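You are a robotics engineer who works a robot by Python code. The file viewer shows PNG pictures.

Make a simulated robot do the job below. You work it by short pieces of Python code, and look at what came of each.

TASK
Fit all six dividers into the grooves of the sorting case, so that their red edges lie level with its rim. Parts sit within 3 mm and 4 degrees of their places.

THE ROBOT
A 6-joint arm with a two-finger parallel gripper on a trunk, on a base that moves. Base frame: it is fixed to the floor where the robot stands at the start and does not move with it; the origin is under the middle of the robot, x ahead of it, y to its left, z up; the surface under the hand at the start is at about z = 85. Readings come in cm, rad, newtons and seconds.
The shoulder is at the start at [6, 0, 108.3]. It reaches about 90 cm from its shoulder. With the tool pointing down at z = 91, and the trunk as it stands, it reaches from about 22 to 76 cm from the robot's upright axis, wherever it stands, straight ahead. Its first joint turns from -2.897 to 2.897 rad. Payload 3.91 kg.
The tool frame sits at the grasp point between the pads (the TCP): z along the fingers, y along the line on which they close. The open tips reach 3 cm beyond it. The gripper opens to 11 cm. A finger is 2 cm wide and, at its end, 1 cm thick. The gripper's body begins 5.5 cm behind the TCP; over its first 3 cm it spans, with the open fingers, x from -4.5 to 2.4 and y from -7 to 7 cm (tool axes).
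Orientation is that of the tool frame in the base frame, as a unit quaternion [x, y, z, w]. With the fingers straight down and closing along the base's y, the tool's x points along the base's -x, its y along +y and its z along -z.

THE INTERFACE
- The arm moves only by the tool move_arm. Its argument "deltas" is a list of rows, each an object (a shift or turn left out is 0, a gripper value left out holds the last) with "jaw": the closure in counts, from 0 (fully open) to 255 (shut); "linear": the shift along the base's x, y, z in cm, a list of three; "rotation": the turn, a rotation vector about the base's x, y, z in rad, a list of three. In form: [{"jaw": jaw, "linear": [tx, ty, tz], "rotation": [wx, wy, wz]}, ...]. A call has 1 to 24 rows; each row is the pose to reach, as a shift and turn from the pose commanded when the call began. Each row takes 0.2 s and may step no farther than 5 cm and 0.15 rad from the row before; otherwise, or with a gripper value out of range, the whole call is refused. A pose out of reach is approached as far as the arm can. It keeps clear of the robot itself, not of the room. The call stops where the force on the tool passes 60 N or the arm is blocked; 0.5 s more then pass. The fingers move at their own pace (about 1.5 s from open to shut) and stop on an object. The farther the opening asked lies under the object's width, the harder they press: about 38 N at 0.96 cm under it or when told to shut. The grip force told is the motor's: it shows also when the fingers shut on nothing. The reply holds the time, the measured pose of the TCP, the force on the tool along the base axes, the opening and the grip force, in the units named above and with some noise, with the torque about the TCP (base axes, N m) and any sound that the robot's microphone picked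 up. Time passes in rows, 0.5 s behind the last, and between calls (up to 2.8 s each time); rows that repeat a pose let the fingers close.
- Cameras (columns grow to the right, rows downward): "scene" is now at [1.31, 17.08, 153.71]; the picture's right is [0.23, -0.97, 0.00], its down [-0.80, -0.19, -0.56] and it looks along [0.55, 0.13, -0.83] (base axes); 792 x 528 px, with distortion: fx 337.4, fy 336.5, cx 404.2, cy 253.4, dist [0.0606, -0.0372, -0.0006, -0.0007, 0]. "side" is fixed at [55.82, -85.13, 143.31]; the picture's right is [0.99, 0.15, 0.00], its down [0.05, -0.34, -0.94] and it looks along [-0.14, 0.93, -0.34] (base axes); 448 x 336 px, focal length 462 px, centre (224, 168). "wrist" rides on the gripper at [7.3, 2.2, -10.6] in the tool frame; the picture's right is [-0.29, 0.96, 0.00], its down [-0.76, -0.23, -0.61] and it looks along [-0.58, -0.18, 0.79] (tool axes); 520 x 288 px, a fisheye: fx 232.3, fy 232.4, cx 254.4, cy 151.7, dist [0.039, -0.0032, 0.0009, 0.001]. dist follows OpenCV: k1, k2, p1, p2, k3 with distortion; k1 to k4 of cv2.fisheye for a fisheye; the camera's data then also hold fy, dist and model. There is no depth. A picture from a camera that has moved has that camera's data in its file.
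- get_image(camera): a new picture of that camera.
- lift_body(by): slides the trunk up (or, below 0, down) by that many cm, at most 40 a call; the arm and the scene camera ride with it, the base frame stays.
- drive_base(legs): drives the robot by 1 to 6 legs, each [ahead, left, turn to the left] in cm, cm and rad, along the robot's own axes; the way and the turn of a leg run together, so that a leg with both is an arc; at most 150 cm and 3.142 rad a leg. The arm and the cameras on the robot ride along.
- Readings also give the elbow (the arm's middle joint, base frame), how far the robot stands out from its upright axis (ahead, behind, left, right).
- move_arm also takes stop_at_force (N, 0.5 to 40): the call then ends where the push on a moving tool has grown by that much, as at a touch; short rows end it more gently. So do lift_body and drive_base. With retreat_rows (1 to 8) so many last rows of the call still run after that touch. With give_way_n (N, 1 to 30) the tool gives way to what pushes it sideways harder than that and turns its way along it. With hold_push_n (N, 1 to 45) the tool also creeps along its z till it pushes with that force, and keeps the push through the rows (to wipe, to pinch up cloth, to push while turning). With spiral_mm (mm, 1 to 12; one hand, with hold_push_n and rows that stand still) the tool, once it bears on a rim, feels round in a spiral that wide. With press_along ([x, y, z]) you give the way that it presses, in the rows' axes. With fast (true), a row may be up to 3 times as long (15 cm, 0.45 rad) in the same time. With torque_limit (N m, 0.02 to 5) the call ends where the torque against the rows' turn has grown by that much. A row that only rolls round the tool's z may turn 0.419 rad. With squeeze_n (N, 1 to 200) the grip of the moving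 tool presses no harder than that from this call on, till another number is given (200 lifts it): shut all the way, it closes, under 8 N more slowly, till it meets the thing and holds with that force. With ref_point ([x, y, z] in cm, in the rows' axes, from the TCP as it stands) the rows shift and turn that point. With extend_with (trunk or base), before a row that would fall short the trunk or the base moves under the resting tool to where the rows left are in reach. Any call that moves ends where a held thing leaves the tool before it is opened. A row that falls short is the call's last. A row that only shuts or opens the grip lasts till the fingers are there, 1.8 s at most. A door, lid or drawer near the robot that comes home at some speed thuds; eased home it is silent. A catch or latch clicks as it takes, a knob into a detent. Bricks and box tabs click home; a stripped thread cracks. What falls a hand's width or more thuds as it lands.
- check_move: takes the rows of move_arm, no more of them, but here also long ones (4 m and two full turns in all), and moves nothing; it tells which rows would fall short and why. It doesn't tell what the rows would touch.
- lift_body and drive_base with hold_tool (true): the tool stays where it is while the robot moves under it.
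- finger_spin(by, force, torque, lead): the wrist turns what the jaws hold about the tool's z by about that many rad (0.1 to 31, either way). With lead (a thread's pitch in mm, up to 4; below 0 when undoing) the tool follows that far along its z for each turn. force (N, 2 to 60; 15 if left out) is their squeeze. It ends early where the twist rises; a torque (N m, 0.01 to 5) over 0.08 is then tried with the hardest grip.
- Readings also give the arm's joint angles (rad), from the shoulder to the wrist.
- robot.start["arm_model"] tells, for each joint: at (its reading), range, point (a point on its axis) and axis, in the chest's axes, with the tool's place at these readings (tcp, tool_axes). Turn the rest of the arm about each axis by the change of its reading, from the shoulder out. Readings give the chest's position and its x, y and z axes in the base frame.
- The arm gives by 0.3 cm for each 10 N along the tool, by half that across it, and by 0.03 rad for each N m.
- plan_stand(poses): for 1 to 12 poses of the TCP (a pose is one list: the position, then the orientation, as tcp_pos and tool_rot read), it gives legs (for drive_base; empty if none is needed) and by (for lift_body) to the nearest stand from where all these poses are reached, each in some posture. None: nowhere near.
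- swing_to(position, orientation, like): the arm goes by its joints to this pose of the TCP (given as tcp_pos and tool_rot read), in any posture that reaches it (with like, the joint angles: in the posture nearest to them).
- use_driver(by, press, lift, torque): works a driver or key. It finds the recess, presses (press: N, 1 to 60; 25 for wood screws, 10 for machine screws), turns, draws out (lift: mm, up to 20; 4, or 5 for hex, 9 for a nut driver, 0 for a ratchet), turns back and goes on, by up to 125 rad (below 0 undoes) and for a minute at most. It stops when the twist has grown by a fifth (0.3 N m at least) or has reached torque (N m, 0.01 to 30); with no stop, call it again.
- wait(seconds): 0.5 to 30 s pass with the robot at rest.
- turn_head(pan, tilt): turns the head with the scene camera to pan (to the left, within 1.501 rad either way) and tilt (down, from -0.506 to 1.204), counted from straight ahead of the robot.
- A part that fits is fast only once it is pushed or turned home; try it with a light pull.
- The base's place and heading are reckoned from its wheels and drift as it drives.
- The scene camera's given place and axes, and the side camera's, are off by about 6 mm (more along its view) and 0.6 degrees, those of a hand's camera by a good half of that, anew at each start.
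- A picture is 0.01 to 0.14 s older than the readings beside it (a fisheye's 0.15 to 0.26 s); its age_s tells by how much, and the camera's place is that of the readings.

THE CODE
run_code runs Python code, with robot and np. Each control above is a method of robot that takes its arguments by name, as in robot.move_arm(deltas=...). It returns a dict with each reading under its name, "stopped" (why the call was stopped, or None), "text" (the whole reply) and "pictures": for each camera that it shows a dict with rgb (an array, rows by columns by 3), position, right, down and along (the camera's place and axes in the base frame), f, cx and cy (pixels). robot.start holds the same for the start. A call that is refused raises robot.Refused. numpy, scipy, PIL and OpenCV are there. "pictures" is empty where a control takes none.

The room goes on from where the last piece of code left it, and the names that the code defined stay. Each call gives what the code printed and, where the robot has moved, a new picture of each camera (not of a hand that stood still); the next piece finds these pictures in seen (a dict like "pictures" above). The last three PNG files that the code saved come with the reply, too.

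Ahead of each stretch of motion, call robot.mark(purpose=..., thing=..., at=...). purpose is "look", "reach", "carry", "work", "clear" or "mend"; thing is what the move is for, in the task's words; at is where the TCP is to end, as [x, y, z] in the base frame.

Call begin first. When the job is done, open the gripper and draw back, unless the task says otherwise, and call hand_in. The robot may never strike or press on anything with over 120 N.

Request:
begin()

```text
The code runs in /workdir/runs/start0.
t: 0.0
tcp_pos: [36.19, 16.49, 120.58]
tool_rot: [0.0, 1.0, 0.001, 0.001]
ft_force: [-0.6, 0.0, -0.4]
ft_torque: [0.01, 0.03, -0.03]
opening: 11.01
grip_force: 0.1
joint angles: [-0.499, 0.105, 0.0, 1.487, 0.0, 1.55, 0.499]
elbow: [6.55, 0.58, 145.17]
trunk travel left (down, up): [-52.3, 6.7]
robot x, y, heading: [-0.15, -0.27, -0.002]
stands out: [41.4, 29.6, 29.6, 29.6]
chest position: [0.01, 0.08, 108.19]
chest axes: [[1.0, 0.0, -0.0002], [0.0, 1.0, -0.0007], [0.0002, 0.0007, 1.0]]
head pan, tilt: [0.227, 0.97]
at 0 s; pictures: scene, wrist, side
```

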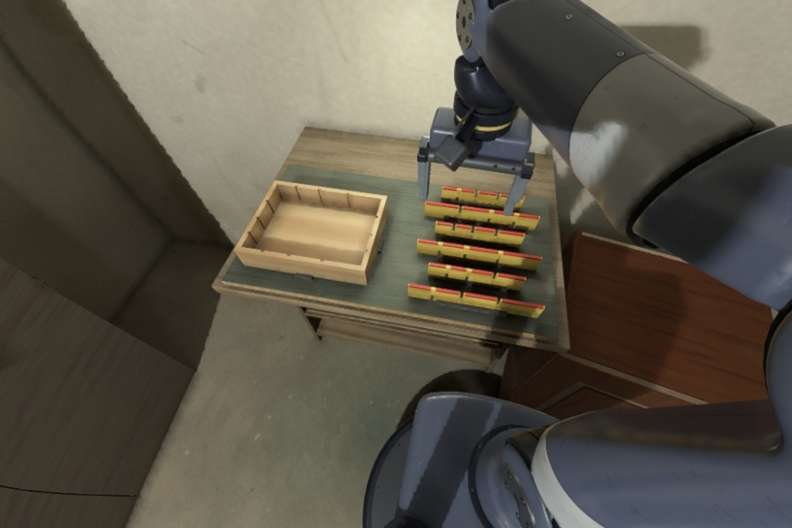

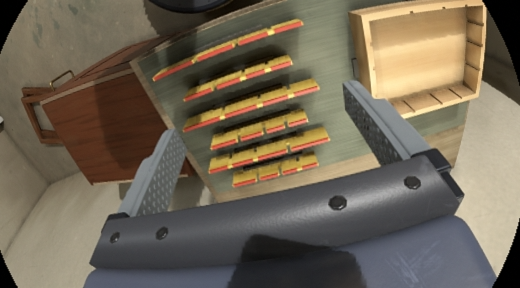

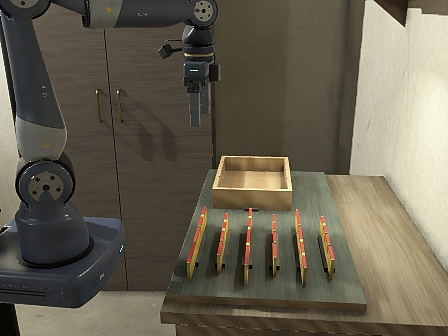

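```python
import numpy as np, cv2
from PIL import Image
S=robot.start
print(S.keys())
for k,v in S.items():
    if k not in('pictures',): print(k,v)
for c,p in S['pictures'].items():
    print(c,{k:(v if k!='rgb' else v.shape) for k,v in p.items()})
def crop(img,x0,y0,x1,y1,s,name):
    im=Image.fromarray(img[y0:y1,x0:x1]).resize(((x1-x0)*s,(y1-y0)*s),Image.BICUBIC); im.save(name)
P=S['pictures']
crop(P['scene']['rgb'],395,170,565,330,6,'a.png')
crop(P['scene']['rgb'],225,165,405,295,6,'b.png')
crop(P['side']['rgb'],170,145,350,305,6,'c.png')
```

```text
dict_keys(['stopped', 'text', 't', 'tcp_pos', 'tool_rot', 'ft_force', 'ft_torque', 'opening', 'grip_force', 'joint angles', 'elbow', 'trunk travel left (down, up)', 'robot x, y, heading', 'stands out', 'chest position', 'chest axes', 'head pan, tilt', 'pictures', 'arm_model'])
stopped None
text t: 0.0
tcp_pos: [36.19, 16.49, 120.58]
tool_rot: [0.0, 1.0, 0.001, 0.001]
ft_force: [-0.6, 0.0, -0.4]
ft_torque: [0.01, 0.03, -0.03]
opening: 11.01
grip_force: 0.1
joint angles: [-0.499, 0.105, 0.0, 1.487, 0.0, 1.55, 0.499]
elbow: [6.55, 0.58, 145.17]
trunk travel left (down, up): [-52.3, 6.7]
robot x, y, heading: [-0.15, -0.27, -0.002]
stands out: [41.4, 29.6, 29.6, 29.6]
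chest position: [0.01, 0.08, 108.19]
chest axes: [[1.0, 0.0, -0.0002], [0.0, 1.0, -0.0007], [0.0002, 0.0007, 1.0]]
head pan, tilt: [0.227, 0.97]
t 0.0
tcp_pos [36.19, 16.49, 120.58]
tool_rot [0.0, 1.0, 0.001, 0.001]
ft_force [-0.6, 0.0, -0.4]
ft_torque [0.01, 0.03, -0.03]
opening 11.01
grip_force 0.1
joint angles [-0.499, 0.105, 0.0, 1.487, 0.0, 1.55, 0.499]
elbow [6.55, 0.58, 145.17]
trunk travel left (down, up) [-52.3, 6.7]
robot x, y, heading [-0.15, -0.27, -0.002]
stands out [41.4, 29.6, 29.6, 29.6]
chest position [0.01, 0.08, 108.19]
chest axes [[1.0, 0.0, -0.0002], [0.0, 1.0, -0.0007], [0.0002, 0.0007, 1.0]]
head pan, tilt [0.227, 0.97]
arm_model {'at': [-0.49864, 0.10542, 0.0, 1.48685, 0.0, 1.54933, 0.49864], 'range': [[-2.86234, 2.86234], [-1.46608, 2.05949], [0.0, 0.0], [0.03491, 2.6529], [-2.86234, 2.86234], [-2.00713, 2.00713], [-3.00197, 3.00197]], 'point': [[5.98, -0.07, -16.55], [5.98, -0.08, 0.02], [6.99, 0.46, 10.88], [6.71, 0.3, 36.53], [16.1, 5.41, 33.31], [36.16, 16.34, 32.83], [36.16, 16.34, 25.83]], 'axis': [[0.0002, 0.0007, -1.0], [-0.4782, 0.8782, 0.0005], [0.0, 0.0, 0.0], [-0.4782, 0.8782, 0.0005], [0.878, 0.4781, -0.021], [-0.4782, 0.8782, 0.0005], [0.0002, 0.0007, -1.0]], 'slides': [False, False, False, False, False, False, False], 'tcp': [36.17, 16.35, 12.33], 'tool_axes': [[-1.0, 0.0, -0.0002], [0.0, 1.0, 0.0007], [0.0002, 0.0007, -1.0]]}
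scene {'position': array([  1.31,  17.08, 153.71]), 'right': array([ 2.258e-01, -9.742e-01,  7.000e-04]), 'down': array([-0.804 , -0.1867, -0.5645]), 'along': array([ 0.5501,  0.1269, -0.8254]), 'f': 337.4, 'cx': 404.2, 'cy': 253.4, 'fy': 336.5, 'dist': array([ 0.0606, -0.0372, -0.0006, -0.0007,  0.    ]), 'model': 'radial', 'age_s': 0.031, 'rgb': (528, 792, 3)}
wrist {'position': array([ 28.92,  18.8 , 131.  ]), 'right': array([ 0.2909,  0.9568, -0.0016]), 'down': array([ 0.7601, -0.2302,  0.6077]), 'along': array([ 0.5811, -0.1779, -0.7942]), 'f': 232.3, 'cx': 254.4, 'cy': 151.7, 'fy': 232.4, 'dist': array([ 0.039 , -0.0032,  0.0009,  0.001 ]), 'model': 'fisheye', 'age_s': 0.213, 'rgb': (288, 520, 3)}
side {'position': array([ 55.82, -85.13, 143.31]), 'right': array([0.9893, 0.146 , 0.    ]), 'down': array([ 0.0503, -0.3407, -0.9388]), 'along': array([-0.1371,  0.9288, -0.3443]), 'f': 461.6, 'cx': 224.0, 'cy': 168.0, 'age_s': 0.021, 'rgb': (336, 448, 3)}
at 0 s; pictures: a.png, b.png, c.png
```

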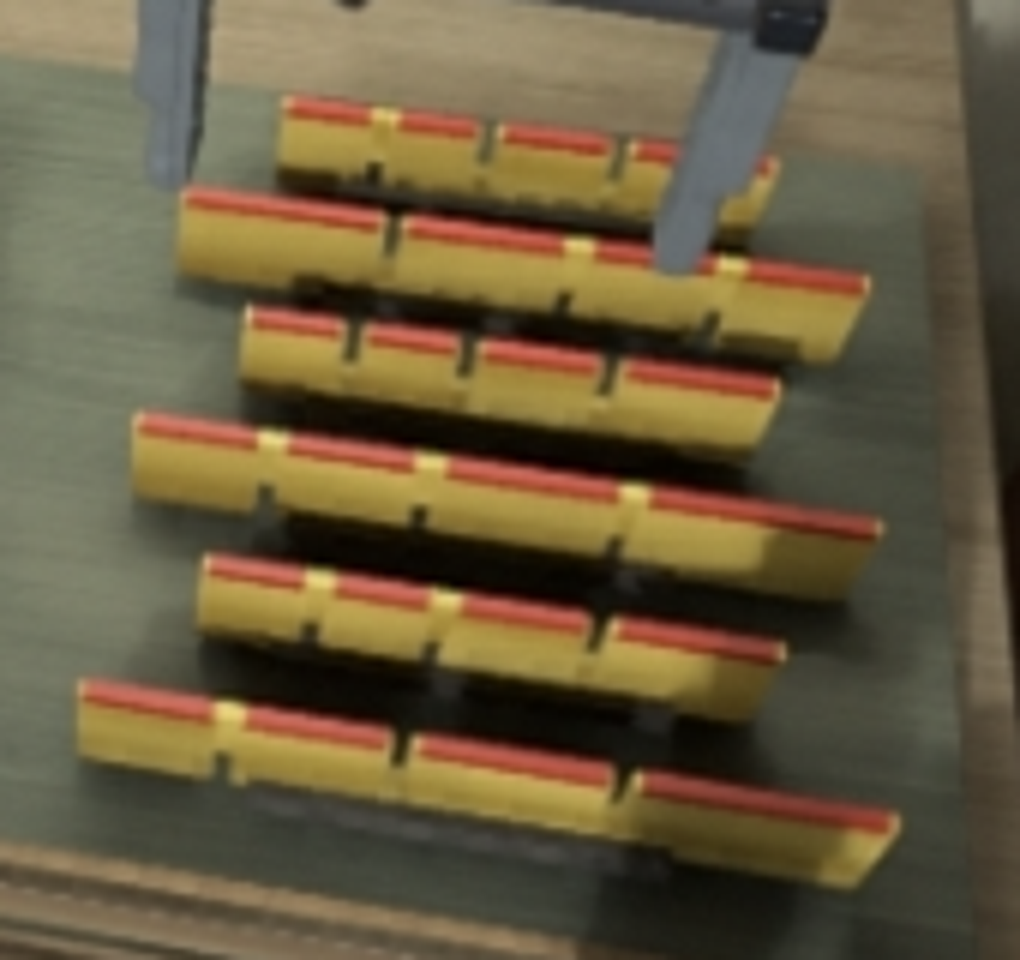

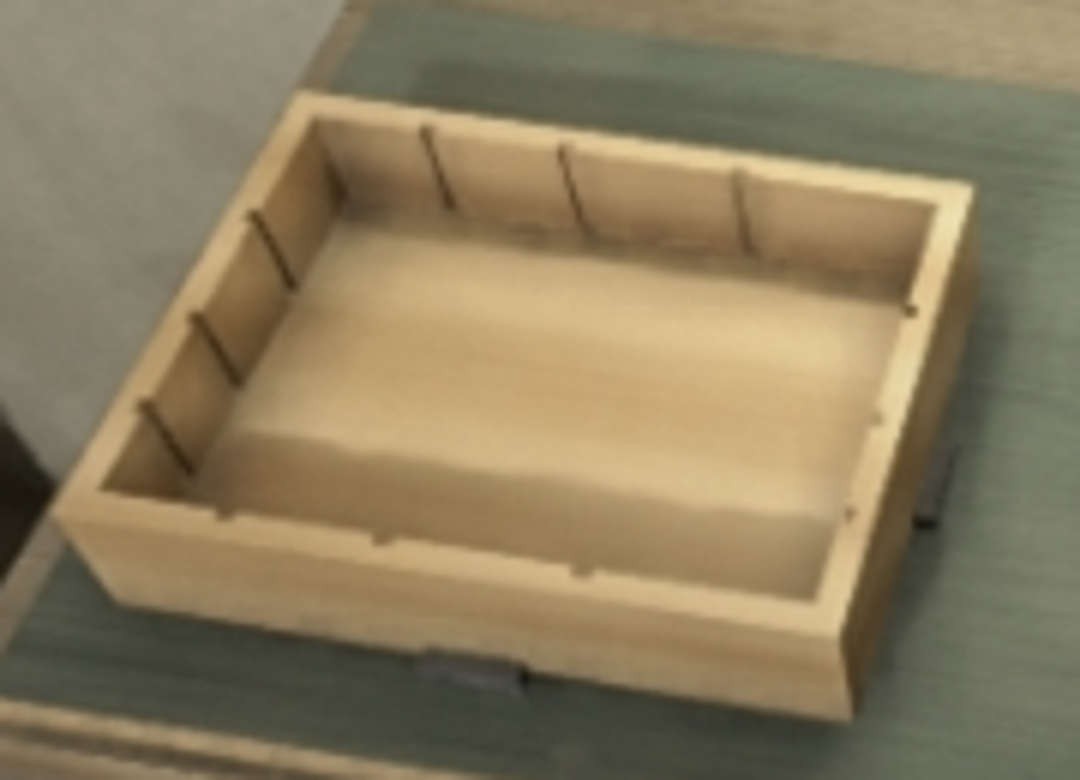

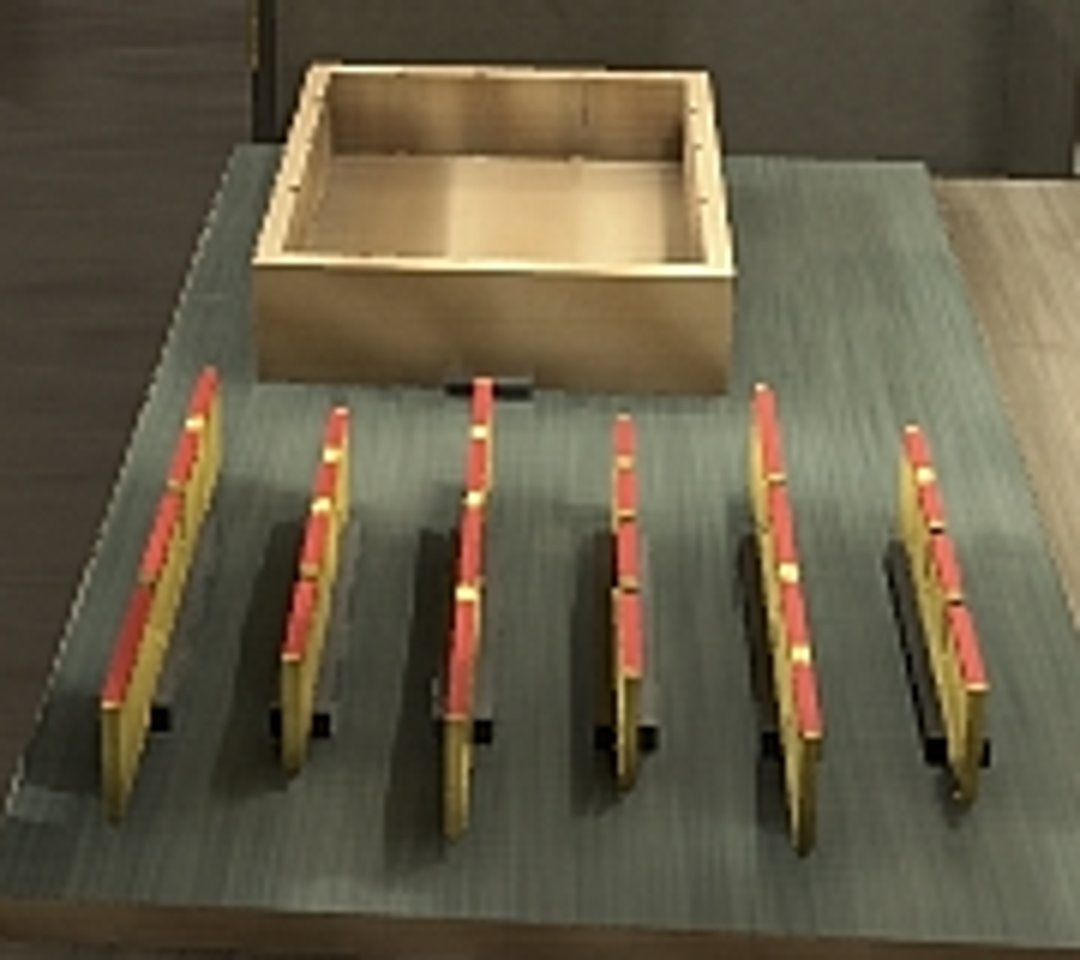

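```python
def grab(cam,n=8):
    ims=[];p=None
    for i in range(n):
        r=robot.get_image(camera=cam); p=r['pictures'][cam]; ims.append(p['rgb'].astype(np.float32))
    p=dict(p); p['avg']=np.mean(ims,0); p['rgb']=np.clip(p['avg']+.5,0,255).astype(np.uint8); p['sd']=np.std(ims,0).mean()
    p['r']={k:v for k,v in r.items() if k not in('pictures','text')}
    return p
def Rcam(p): return np.array([p['right'],p['down'],p['along']])
def proj(p,X):
    X=np.atleast_2d(np.array(X,float)); c=(X-p['position'])@Rcam(p).T
    x=c[:,0]/c[:,2]; y=c[:,1]/c[:,2]; m=p.get('model')
    if m=='fisheye':
        r=np.hypot(c[:,0],c[:,1]); th=np.arctan2(r,c[:,2]); k=p['dist']
        td=th*(1+k[0]*th**2+k[1]*th**4+k[2]*th**6+k[3]*th**8); x=c[:,0]/np.maximum(r,1e-9)*td; y=c[:,1]/np.maximum(r,1e-9)*td
    elif m=='radial':
        k1,k2,p1,p2,k3=p['dist']; r2=x*x+y*y; f=1+k1*r2+k2*r2*r2+k3*r2**3
        x,y=x*f+2*p1*x*y+p2*(r2+2*x*x), y*f+p1*(r2+2*y*y)+2*p2*x*y
    return np.stack([p['f']*x+p['cx'],p.get('fy',p['f'])*y+p['cy']],1)
def ray(p,uv):
    uv=np.atleast_2d(np.array(uv,float)); K=np.array([[p['f'],0,p['cx']],[0,p.get('fy',p['f']),p['cy']],[0,0,1]]); m=p.get('model')
    if m=='fisheye': n=cv2.fisheye.undistortPoints(uv[:,None],K,np.array(p['dist'],float))[:,0]
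    elif m=='radial': n=cv2.undistortPoints(uv[:,None],K,np.array(p['dist'],float))[:,0]
    else: n=(uv-[p['cx'],p['cy']])/p['f']
    d=np.c_[n,np.ones(len(n))]@Rcam(p); return d/np.linalg.norm(d,axis=1)[:,None]
def onz(p,uv,z):
    d=ray(p,uv); return p['position']+d*((z-p['position'][2])/d[:,2])[:,None]
def tri(obs):
    A=np.zeros((3,3));b=np.zeros(3)
    for p,uv in obs:
        d=ray(p,uv)[0]; M=np.eye(3)-np.outer(d,d); A+=M; b+=M@p['position']
    X=np.linalg.solve(A,b); return X,[np.round(proj(p,X)[0]-uv,1) for p,uv in obs]
sc0=grab('scene',12); sd0=grab('side',12); wr0=grab('wrist',12)
print(sc0['sd'],sd0['sd'],wr0['sd'], sc0['r'])
def crop(img,x0,y0,x1,y1,s,name,grid=10,gamma=1.0,pts=None):
    a=img[y0:y1,x0:x1].astype(np.float32)
    a=255*(a/255)**gamma
    a=cv2.resize(a,None,fx=s,fy=s,interpolation=cv2.INTER_CUBIC); a=np.ascontiguousarray(np.clip(a,0,255).astype(np.uint8))
    if grid:
        for x in range((x0//grid+1)*grid,x1,grid):
            X=int((x-x0+.5)*s); cv2.line(a,(X,0),(X,8),(0,255,255),1); cv2.putText(a,str(x),(X-12,20),0,.35,(0,255,255),1)
        for y in range((y0//grid+1)*grid,y1,grid):
            Y=int((y-y0+.5)*s); cv2.line(a,(0,Y),(8,Y),(0,255,255),1); cv2.putText(a,str(y),(10,Y+4),0,.35,(0,255,255),1)
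    if pts is not None:
        for u,v in pts:
            if np.isfinite(u) and abs(u)<5000 and abs(v)<5000: cv2.circle(a,(int((u-x0+.5)*s),int((v-y0+.5)*s)),1,(0,255,255),-1)
    Image.fromarray(a).save(name)
crop(sc0['avg'],400,175,555,325,7,'a.png',gamma=.8)
crop(wr0['avg'],145,10,340,195,6,'b.png',gamma=.8)
crop(wr0['avg'],340,0,495,125,7,'c.png')
```

```text
0.7163481 0.71508676 3.2551317 {'stopped': None, 'taken': ''}
at 0 s; pictures: a.png, b.png, c.png
```

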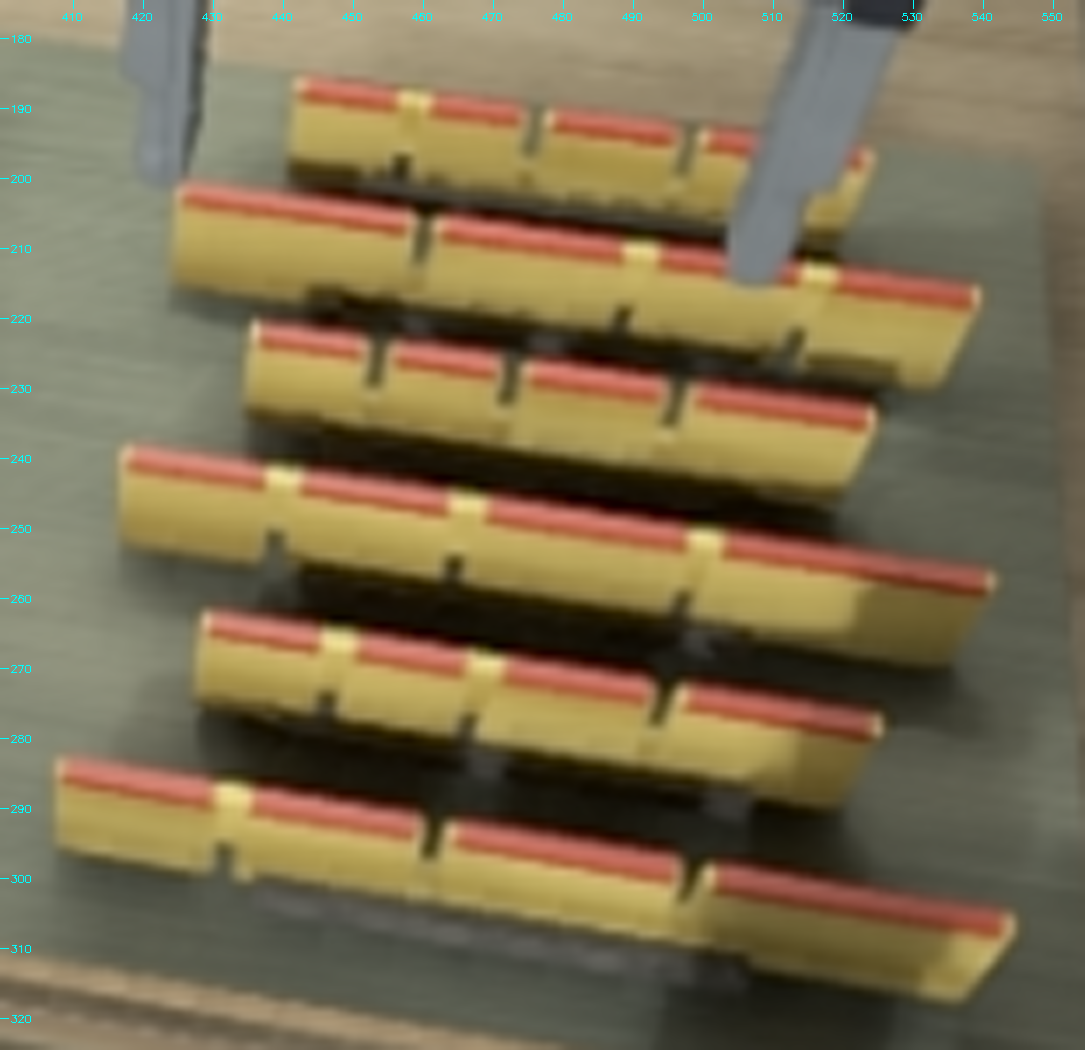

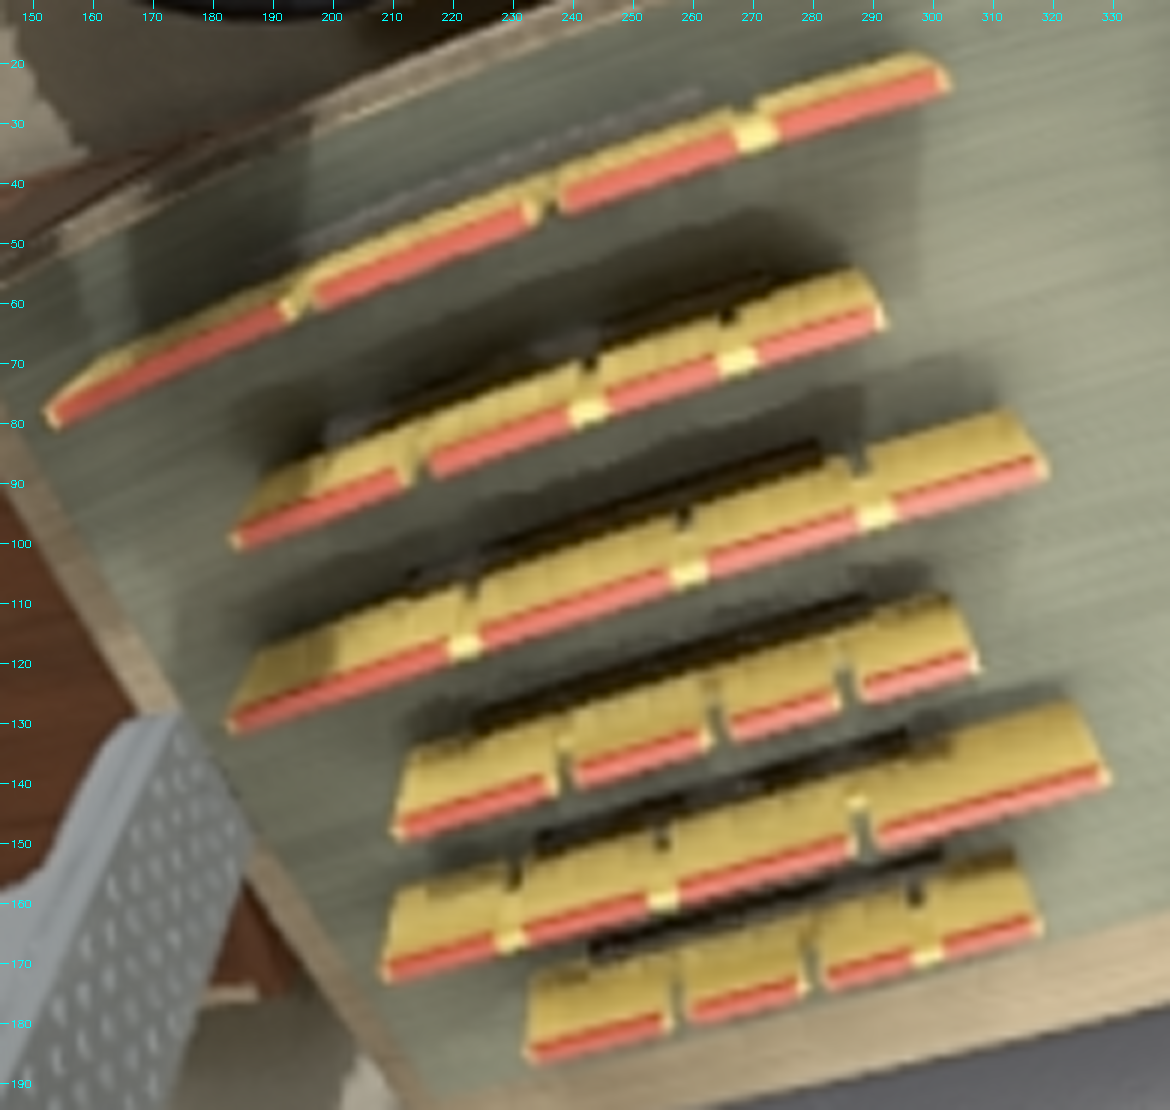

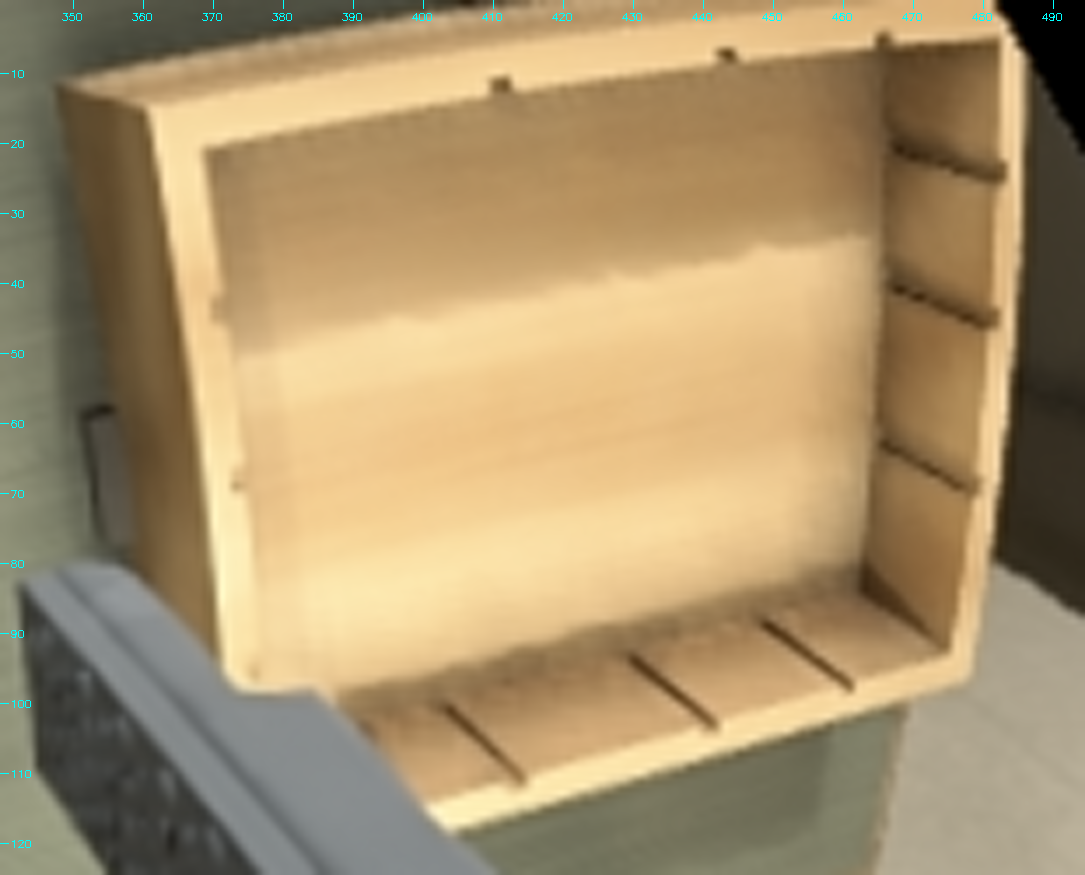

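```python
crop(sc0['avg'],228,172,398,292,7,'a.png')
crop(sd0['avg'],178,200,345,295,7,'b.png',gamma=.8)
crop(sd0['avg'],205,150,300,220,12,'c.png')
```

```text
at 0 s; pictures: a.png, b.png, c.png
```

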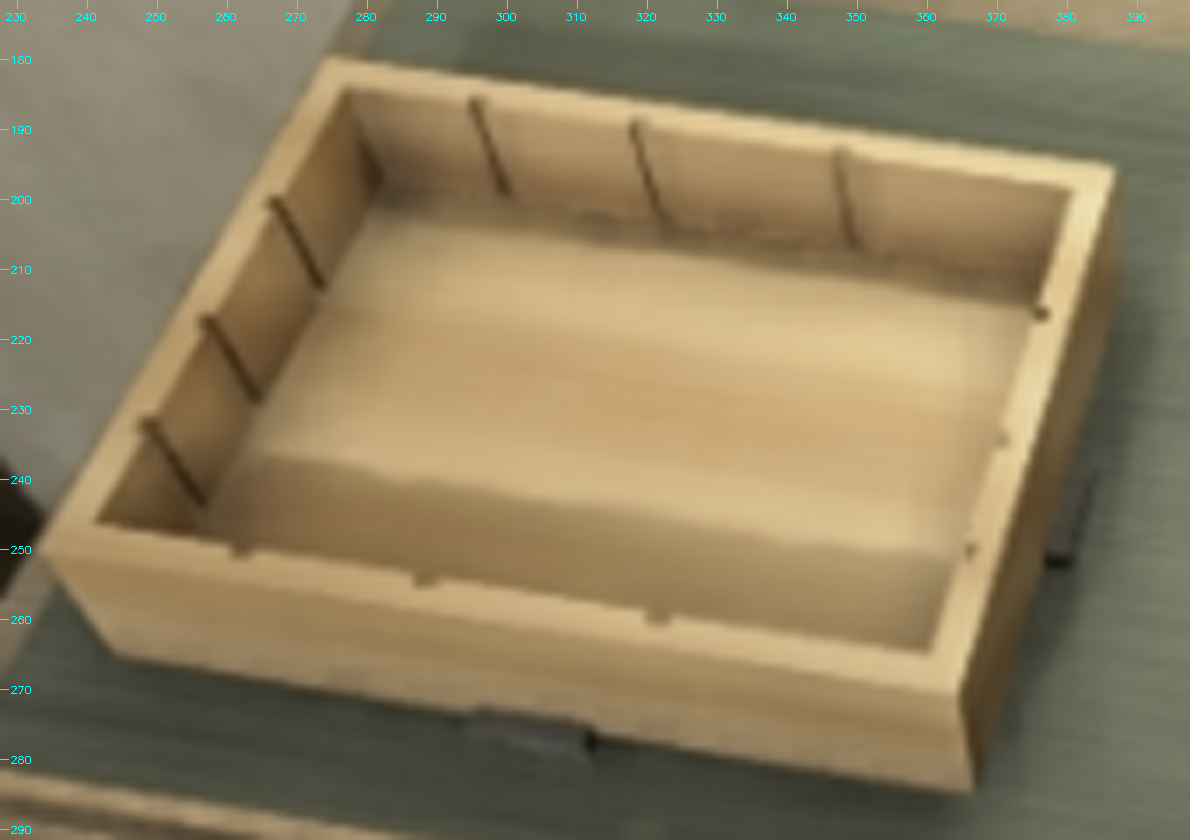

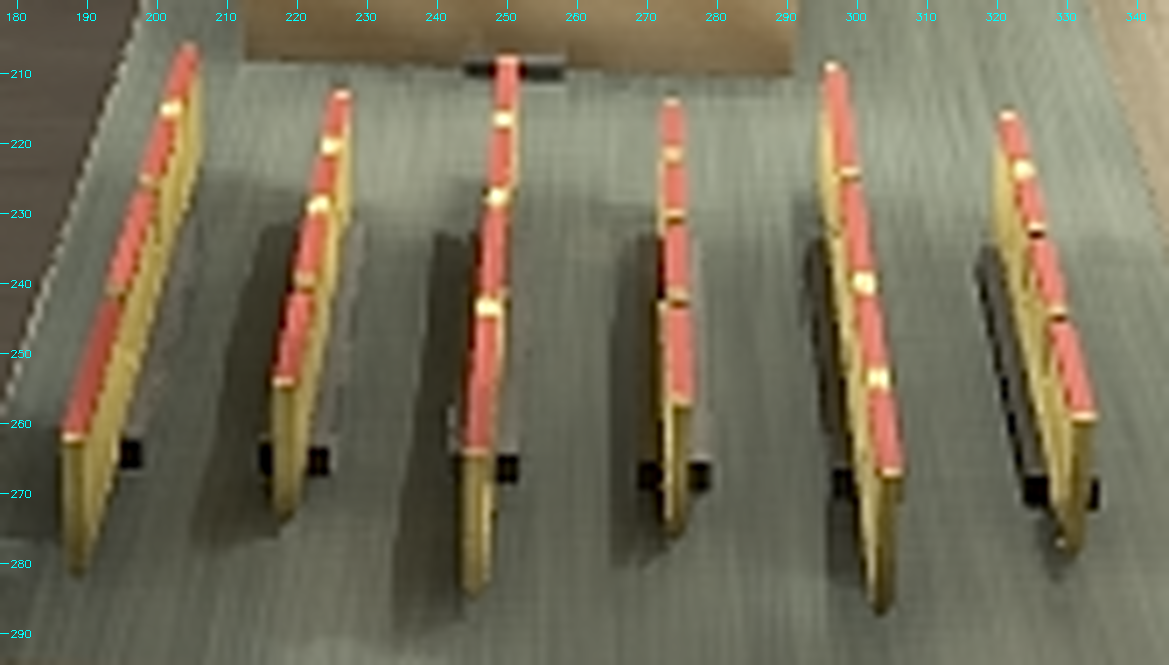

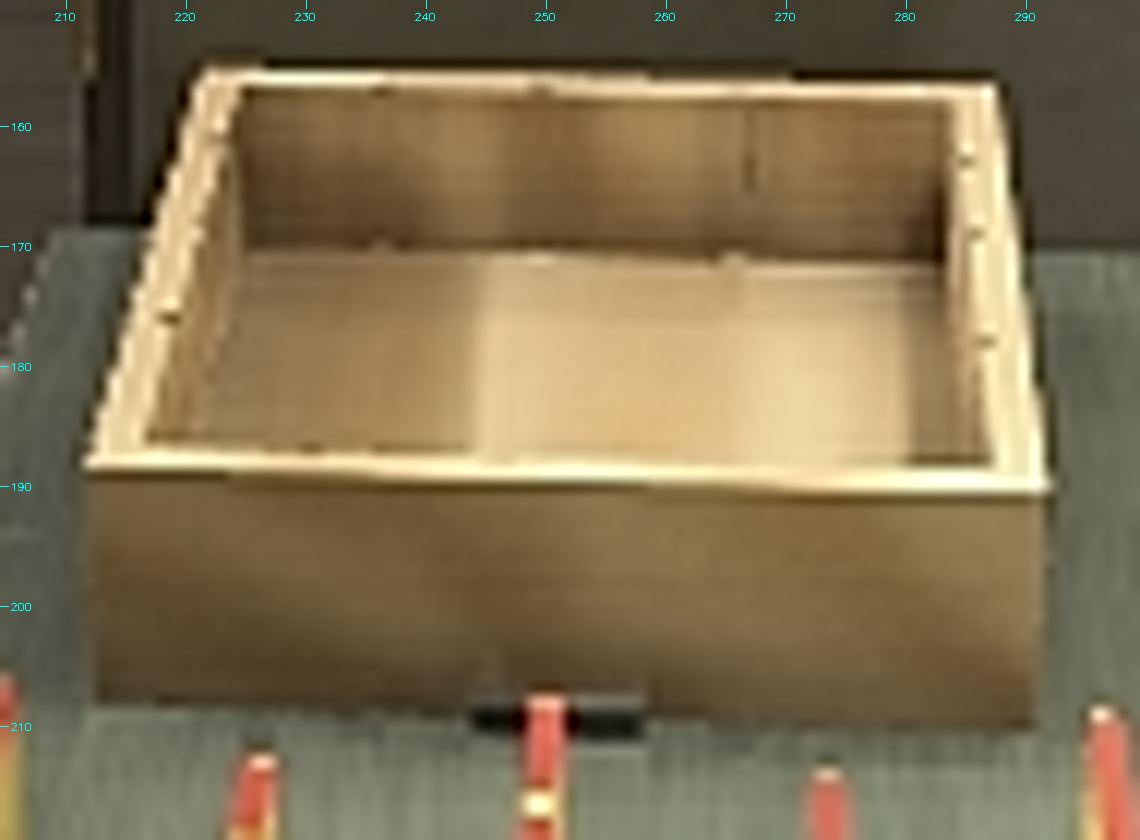

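```python
from scipy.optimize import least_squares
from scipy.spatial.transform import Rotation as Rot
def cv(x0,y0,s): return lambda X,Y:(x0+X/s-.5,y0+Y/s-.5)
obs=[]
def add(cam,f,d):
    for k,v in d.items(): obs.append((cam,k,np.array(f(*v))))
add('sc',cv(228,172,7),dict(oFL=(328,57),oFR=(1117,167),oNR=(958,692),oNL=(40,550),iFL=(345,88),iFR=(1072,190),iNR=(928,654),iNL=(93,522),bNL=(118,655),bNR=(973,793),
  gF1=(477,102),gF2=(638,124),gF3=(841,152),gN1=(241,552),gN2=(426,581),gN3=(658,618),gL3=(277,202),gL2=(207,321),gL1=(148,424),gR3=(1042,313),gR2=(1002,438),gR1=(970,549)))
add('wr',cv(340,0,7),dict(oNR=(148,110),oFL=(970,680),iNR=(204,150),iNL=(1000,40),iFL=(950,650),gN3=(501,85),gN2=(727,55),gN1=(884,40),gF3=(522,781),gF2=(714,726),gF1=(850,688),gL1=(1000,172),gL2=(993,320),gL3=(973,488),gR1=(219,308),gR2=(239,480),gR3=(254,672),bNR=(57,88)))
add('sd',cv(205,150,12),dict(oNL=(203,68),oFL=(995,86),oFR=(1049,490),oNR=(86,467),bNR=(95,706),bFR=(1037,730),gF1=(966,160),gF2=(976,234),gF3=(987,341),gN3=(168,318)))
def dv(L): 
    d={}
    for i,(a,b) in enumerate(L): d['dL%d'%(i+1)]=a; d['dR%d'%(i+1)]=b
    return d
add('sc',cv(400,175,7),dv([((58,766),(1014,920)),((203,617),(882,721)),((122,452),(995,578)),((252,326),(876,413)),((178,189),(980,292)),((295,84),(873,155))]))
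add('wr',cv(145,10,6),dv([((948,77),(48,420)),((884,316),(233,543)),((1046,466),(229,726)),((978,661),(394,833)),((1108,775),(383,976)),((1041,925),(527,1055))]))
add('sd',cv(178,200,7),dv([((190,45),(72,438)),((342,92),(283,382)),((508,56),(475,455)),((672,100),(682,404)),((832,64),(891,472)),((1007,114),(1084,416))]))
add('sc',cv(400,175,7),dict(s11=(233,793),s12=(434,824),s13=(693,868),s21=(339,638),s22=(485,660),s23=(666,689),s31=(283,474),s32=(468,501),s33=(705,537),s41=(379,344),s42=(513,363),s43=(679,386),s51=(424,220),s52=(641,249),s53=(819,272),s61=(414,98),s62=(536,114),s63=(689,133)))
add('wr',cv(145,10,6),dict(s11=(755,134),s21=(737,361),s22=(588,411),s31=(875,515),s32=(688,573),s33=(463,647),s52=(662,901),s53=(510,941),s61=(927,955),s41=(849,697),s42=(719,735),s43=(565,781),s51=(865,844),s62=(814,985),s63=(679,1018),s23=(420,471)))
cams={'sc':sc0,'wr':wr0,'sd':sd0}
def adj(p,e):
    q=dict(p); R=Rot.from_rotvec(e[3:6]).as_matrix(); q['position']=p['position']+e[:3]
    for k in('right','down','along'): q[k]=R@p[k]
    return q
names=['cx','cy','yaw','zr','hx','hy','w','z0','r1','r2','r3','c1','c2','c3','zd','Ll','Ls']+[f'{a}{i}' for i in range(1,7) for a in('dx','dy','da')]
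def model(g,k):
    if k[0] in 'oibg':
        sx={'F':1,'N':-1}; sy={'L':1,'R':-1}; z=g['zr']
        if k[0]=='g':
            if k[1] in sx: l=[sx[k[1]]*(g['hx']+.18),g['c'+k[2]]]
            else: l=[g['r'+k[2]],sy[k[1]]*(g['hy']+.18)]
        else:
            w=0 if k[0]=='i' else g['w']; l=[sx[k[1]]*(g['hx']+w),sy[k[2]]*(g['hy']+w)]
            if k[0]=='b': z=g['z0']
        c,s=np.cos(g['yaw']),np.sin(g['yaw'])
        return np.array([g['cx']+c*l[0]-s*l[1],g['cy']+s*l[0]+c*l[1],z])
    if k[0]=='d':
        i=int(k[2]); t=(g['Ll'] if i%2 else g['Ls'])/2*(1 if k[1]=='L' else -1)
    else:
        i=int(k[1]); j=int(k[2])
        t=(-g['c%d'%(4-j)] if i==5 else g['c%d'%j]) if i%2 else -g['r%d'%j]
    a=g['da%d'%i]
    return np.array([g['dx%d'%i]-np.sin(a)*t,g['dy%d'%i]+np.cos(a)*t,g['zd']])
for k in ['oFL','oNR','bNR','dL1','dR1','dL6','dR6','dL4','dR4']:
    print(k,*tri([(cams[c],uv) for c,kk,uv in obs if kk==k]))
x0=[45,48,0,91,9,13,1.2,85,-5,-1,3,8,3,-4,90,26,19]+[v for i in range(6) for v in(36+6*i,10,0)]
def res(x):
    g=dict(zip(names,x)); e=x[len(names):].reshape(3,6); cc={c:adj(cams[c],e[i]) for i,c in enumerate(cams)}
    r=[(proj(cc[c],model(g,k))[0]-uv)/.4 for c,k,uv in obs]
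    pr=e/np.array([[.5]*3+[.008]*3,[.25]*3+[.004]*3,[.5]*3+[.008]*3])
    return np.r_[np.concatenate(r),pr.ravel()]
sol=least_squares(res,np.r_[x0,np.zeros(18)],loss='soft_l1')
G=dict(zip(names,sol.x)); sdv=np.sqrt(np.diag(np.linalg.inv(sol.jac.T@sol.jac)))
for n,v,s in zip(names,sol.x,sdv): print(n,round(v,3),round(s,3))
E=sol.x[len(names):].reshape(3,6); print(E.round(4))
r=res(sol.x)[:2*len(obs)].reshape(-1,2)*.4; print(np.sqrt((r**2).mean()))
for o,rr in zip(obs,r):
    if np.abs(rr).max()>.7: print(o[:2],rr.round(1))
```

```text
oFL [55.50683274 63.14983269 93.91256352] [array([-1.4, -0. ]), array([-2.3, -0.2]), array([ 0.2, -1.1])]
oNR [35.13306015 33.86869362 93.26242121] [array([-2.1,  1.1]), array([-3.8,  0. ]), array([ 1.4, -1.3])]
bNR [35.21849372 34.03865579 86.91913701] [array([-2. ,  0.9]), array([-3.2,  0.2]), array([ 1.2, -1.1])]
dL1 [34.75389284 24.47529454 91.94586471] [array([-2.1,  1. ]), array([-3.2,  0.7]), array([ 1.1, -0.9])]
dR1 [36.22747302 -3.35333763 91.74008276] [array([-0.7,  1.2]), array([-0.6,  1. ]), array([ 0.6, -0.4])]
dL6 [64.77712314 22.34735787 92.02973271] [array([-1.6, -0.2]), array([-1.9,  0.3]), array([ 0.1, -0.2])]
dR6 [65.92976191  1.68030587 91.89963562] [array([-1.3, -0.1]), array([-0.9,  0.8]), array([-0.4,  0.5])]
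dL4 [52.88546898 21.80657997 92.09086122] [array([-1.7,  0.4]), array([-2.1,  0.5]), array([ 0.5, -0.5])]
dR4 [54.09455307  1.05156565 91.79142496] [array([-0.9,  0.4]), array([-0.8,  0.5]), array([ 0.3, -0.1])]
cx 46.163 0.359
cy 49.809 0.41
yaw 0.047 0.004
zr 93.07 0.364
hx 10.031 0.068
hy 13.582 0.103
w 1.217 0.031
z0 86.911 0.398
r1 -6.026 0.05
r2 -1.483 0.036
r3 4.037 0.049
c1 8.616 0.064
c2 2.579 0.041
c3 -5.003 0.051
zd 91.926 0.354
Ll 27.977 0.176
Ls 20.902 0.136
dx1 35.86 0.297
dy1 10.921 0.252
da1 0.049 0.004
dx2 41.916 0.3
dy2 11.247 0.256
da2 0.046 0.005
dx3 47.923 0.308
dy3 11.469 0.263
da3 0.048 0.004
dx4 53.99 0.321
dy4 11.81 0.271
da4 0.048 0.005
dx5 59.998 0.337
dy5 12.08 0.28
da5 0.049 0.005
dx6 65.979 0.356
dy6 12.364 0.29
da6 0.046 0.006
[[-6.267e-01  1.908e-01  8.126e-01  5.000e-03 -2.700e-03  3.900e-03]
 [ 1.696e-01 -9.150e-02 -9.990e-02  2.000e-04 -7.300e-03  2.300e-03]
 [-1.813e-01  1.755e-01 -5.500e-02  1.400e-03  6.800e-03 -1.170e-02]]
0.20329980176553492
('wr', 'gL3') [ 0.7 -0.2]
at 0 s; pictures: none, as the robot has not moved
```

```python
scA=adj(sc0,E[0])
print('table',onz(scA,[(212,288),(569,351),(305,127),(552,155)],85).round(1))
print('floor',onz(scA,[(320,340),(195,372),(125,527),(172,240),(495,372),(450,371),(410,405)],0).round(1))
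def quat(psi): return (Rot.from_rotvec([0,0,psi])*Rot.from_quat([0,1,0,0])).as_quat()
yaw=.048
poses=[[46.8,58.5,93,*quat(yaw)],[46.8,58.5,102,*quat(yaw)],[66,11.4,92,*quat(yaw-np.pi/2)],[66,11.4,102,*quat(yaw-np.pi/2)],[35.9,11,92,*quat(yaw-np.pi/2)],[40,49.5,93,*quat(yaw-np.pi/2)]]
print(robot.plan_stand(poses=[[float(v) for v in p] for p in poses]))
crop(sc0['avg'],180,260,620,528,2,'a.png',grid=40,gamma=.6)
crop(sd0['avg'],0,120,260,336,4,'b.png',grid=20,gamma=.6)
```

```text
table [[ 27.7  69.4  85. ]
 [ 31.2 -10.1  85. ]
 [ 89.6  72.4  85. ]
 [ 93.5  -7.3  85. ]]
floor [[ 47.   69.4   0. ]
 [ 21.3 117.4   0. ]
 [-32.9 111.2   0. ]
 [ 83.5 171.3   0. ]
 [ 51.  -11.7   0. ]
 [ 46.8   7.7   0. ]
 [ 29.1  22.    0. ]]
{'stopped': None, 'text': 'legs: [[7.5, 15.0, 0.0]]\nby: 0.0', 'legs': [[7.5, 15.0, 0.0]], 'by': 0.0, 'pictures': {}}
at 0 s; pictures: scene, wrist, side, a.png, b.png
```

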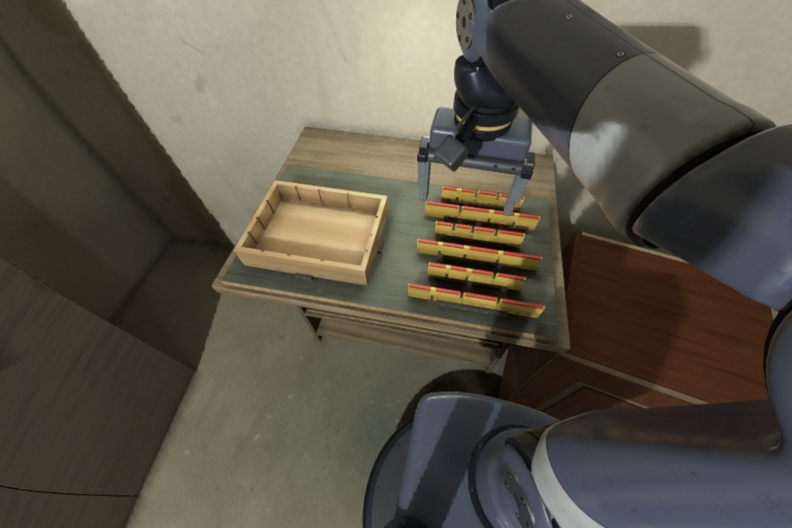

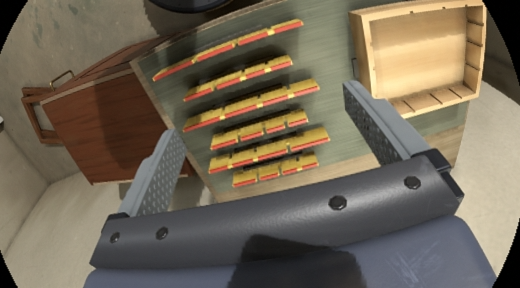

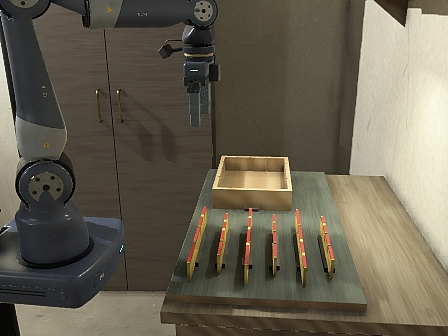

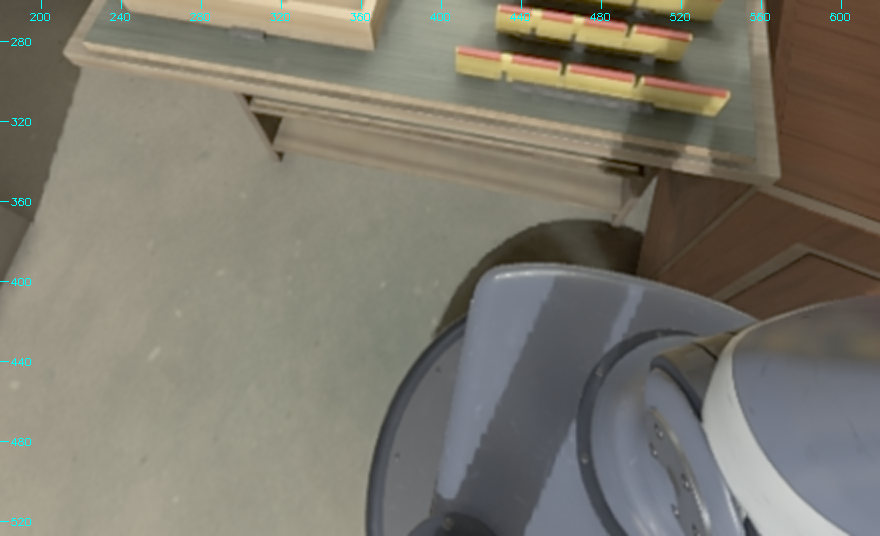

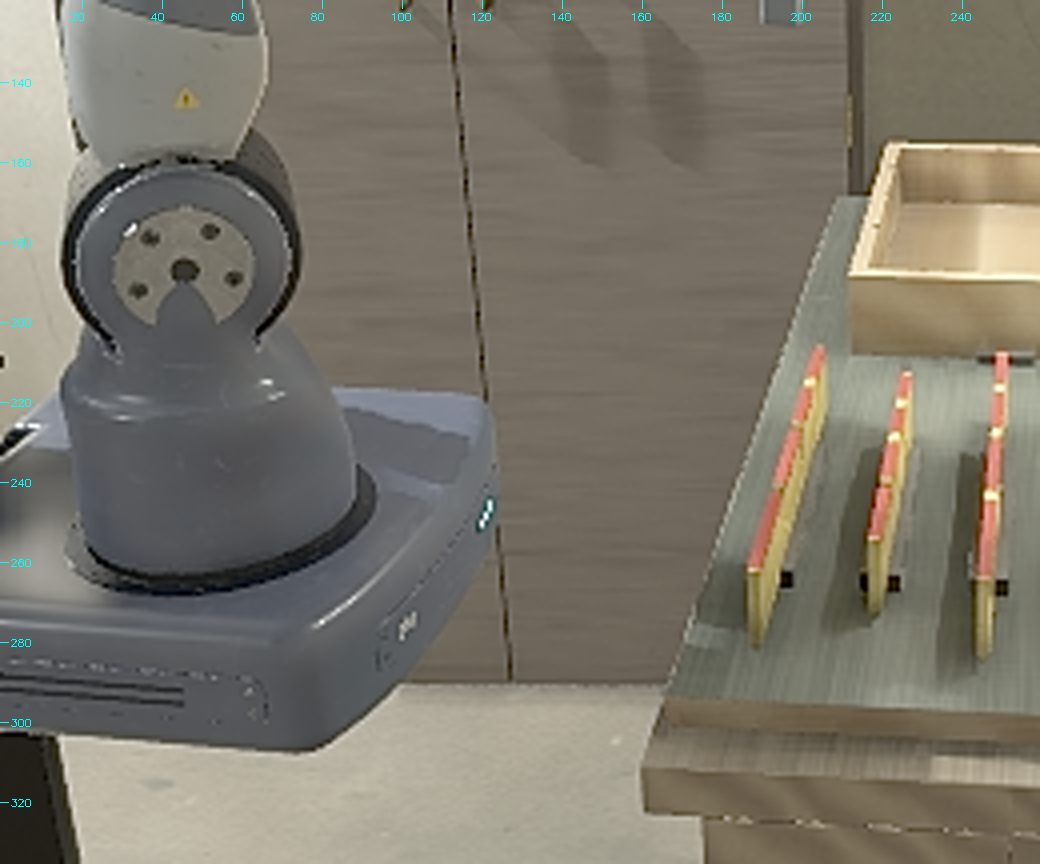

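```python
robot.mark(purpose='reach',thing='dividers and sorting case',at=[36.2,44.5,120.6])
r=robot.drive_base(legs=[[0,28,0]])
print(r['text'])
```

```text
t: 2.0
tcp_pos: [36.4, 44.07, 120.58]
tool_rot: [0.002, 1.0, 0.0, 0.0]
ft_force: [0.5, 0.0, 0.2]
ft_torque: [-0.02, -0.02, 0.01]
opening: 11.01
grip_force: 0.0
joint angles: [-0.496, 0.105, 0.0, 1.487, 0.0, 1.552, 0.497]
elbow: [6.85, 28.22, 144.74]
trunk travel left (down, up): [-52.3, 6.7]
robot x, y, heading: [0.22, 28.2, -0.001]
stands out: [41.4, 29.6, 29.6, 29.6]
chest position: [0.09, 28.08, 108.23]
chest axes: [[1.0, -0.0048, -0.0002], [0.0048, 1.0, -0.0001], [0.0002, 0.0001, 1.0]]
head pan, tilt: [0.227, 0.97]
at 2 s; pictures: scene, wrist, side
```

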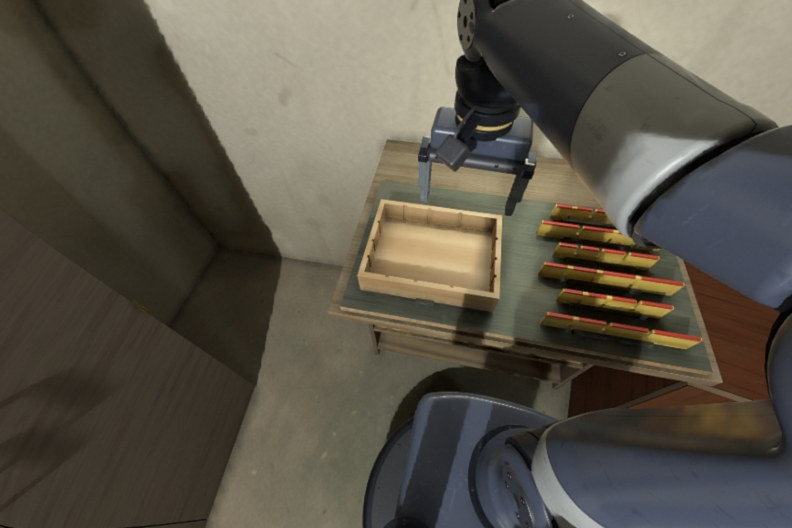

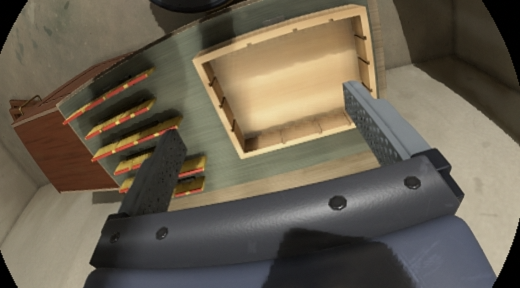

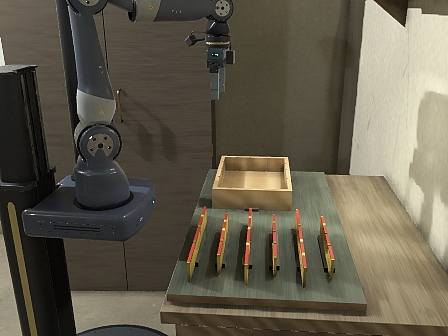

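```python
for i in range(4):
    r=robot.get_image(camera='wrist'); p=r['pictures']['wrist']; print(r['text'],p['position'],p['right'],p['down'],p['along'],p['age_s'])
for i in range(2):
    r=robot.get_image(camera='scene'); p=r['pictures']['scene']; print(p['position'],p['right'],p['down'],p['along'],p['age_s'])
print(wr0['position'],wr0['right'],wr0['down'],wr0['along'],sc0['position'])
sc1=grab('scene',8); sd1=grab('side',8); wr1=grab('wrist',16)
keys=sorted(set(k for c,k,uv in obs)); PT=np.array([model(G,k) for k in keys])
crop(sc1['avg'],350,190,515,320,7,'a.png',pts=proj(adj(sc1,E[0]),PT))
crop(wr1['avg'],185,0,385,165,6,'b.png',pts=proj(adj(wr1,E[1]),PT))
crop(sc1['avg'],530,195,710,355,6,'c.png',pts=proj(adj(sc1,E[0]),PT),gamma=.7)
```

```text
taken [ 29.13  46.37 131.15] [ 0.2959  0.9552 -0.001 ] [ 0.7594 -0.2346  0.6069] [ 0.5794 -0.1804 -0.7948] 0.207
taken [ 29.13  46.37 131.15] [ 0.2959  0.9552 -0.001 ] [ 0.7594 -0.2346  0.6069] [ 0.5794 -0.1804 -0.7948] 0.207
taken [ 29.13  46.37 131.15] [ 0.2959  0.9552 -0.001 ] [ 0.7594 -0.2346  0.6069] [ 0.5794 -0.1804 -0.7948] 0.207
taken [ 29.13  46.37 131.15] [ 0.2959  0.9552 -0.001 ] [ 0.7594 -0.2346  0.6069] [ 0.5794 -0.1804 -0.7948] 0.207
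[  1.47  44.97 153.72] [ 0.221  -0.9753  0.    ] [-0.8049 -0.1824 -0.5647] [ 0.5507  0.1248 -0.8253] 0.025
[  1.47  44.97 153.72] [ 0.221  -0.9753  0.    ] [-0.8049 -0.1824 -0.5647] [ 0.5507  0.1248 -0.8253] 0.025
[ 28.92  18.8  131.  ] [ 0.2909  0.9568 -0.0016] [ 0.7601 -0.2302  0.6077] [ 0.5811 -0.1779 -0.7942] [  1.31  17.08 153.71]
at 2 s; pictures: a.png, b.png, c.png
```

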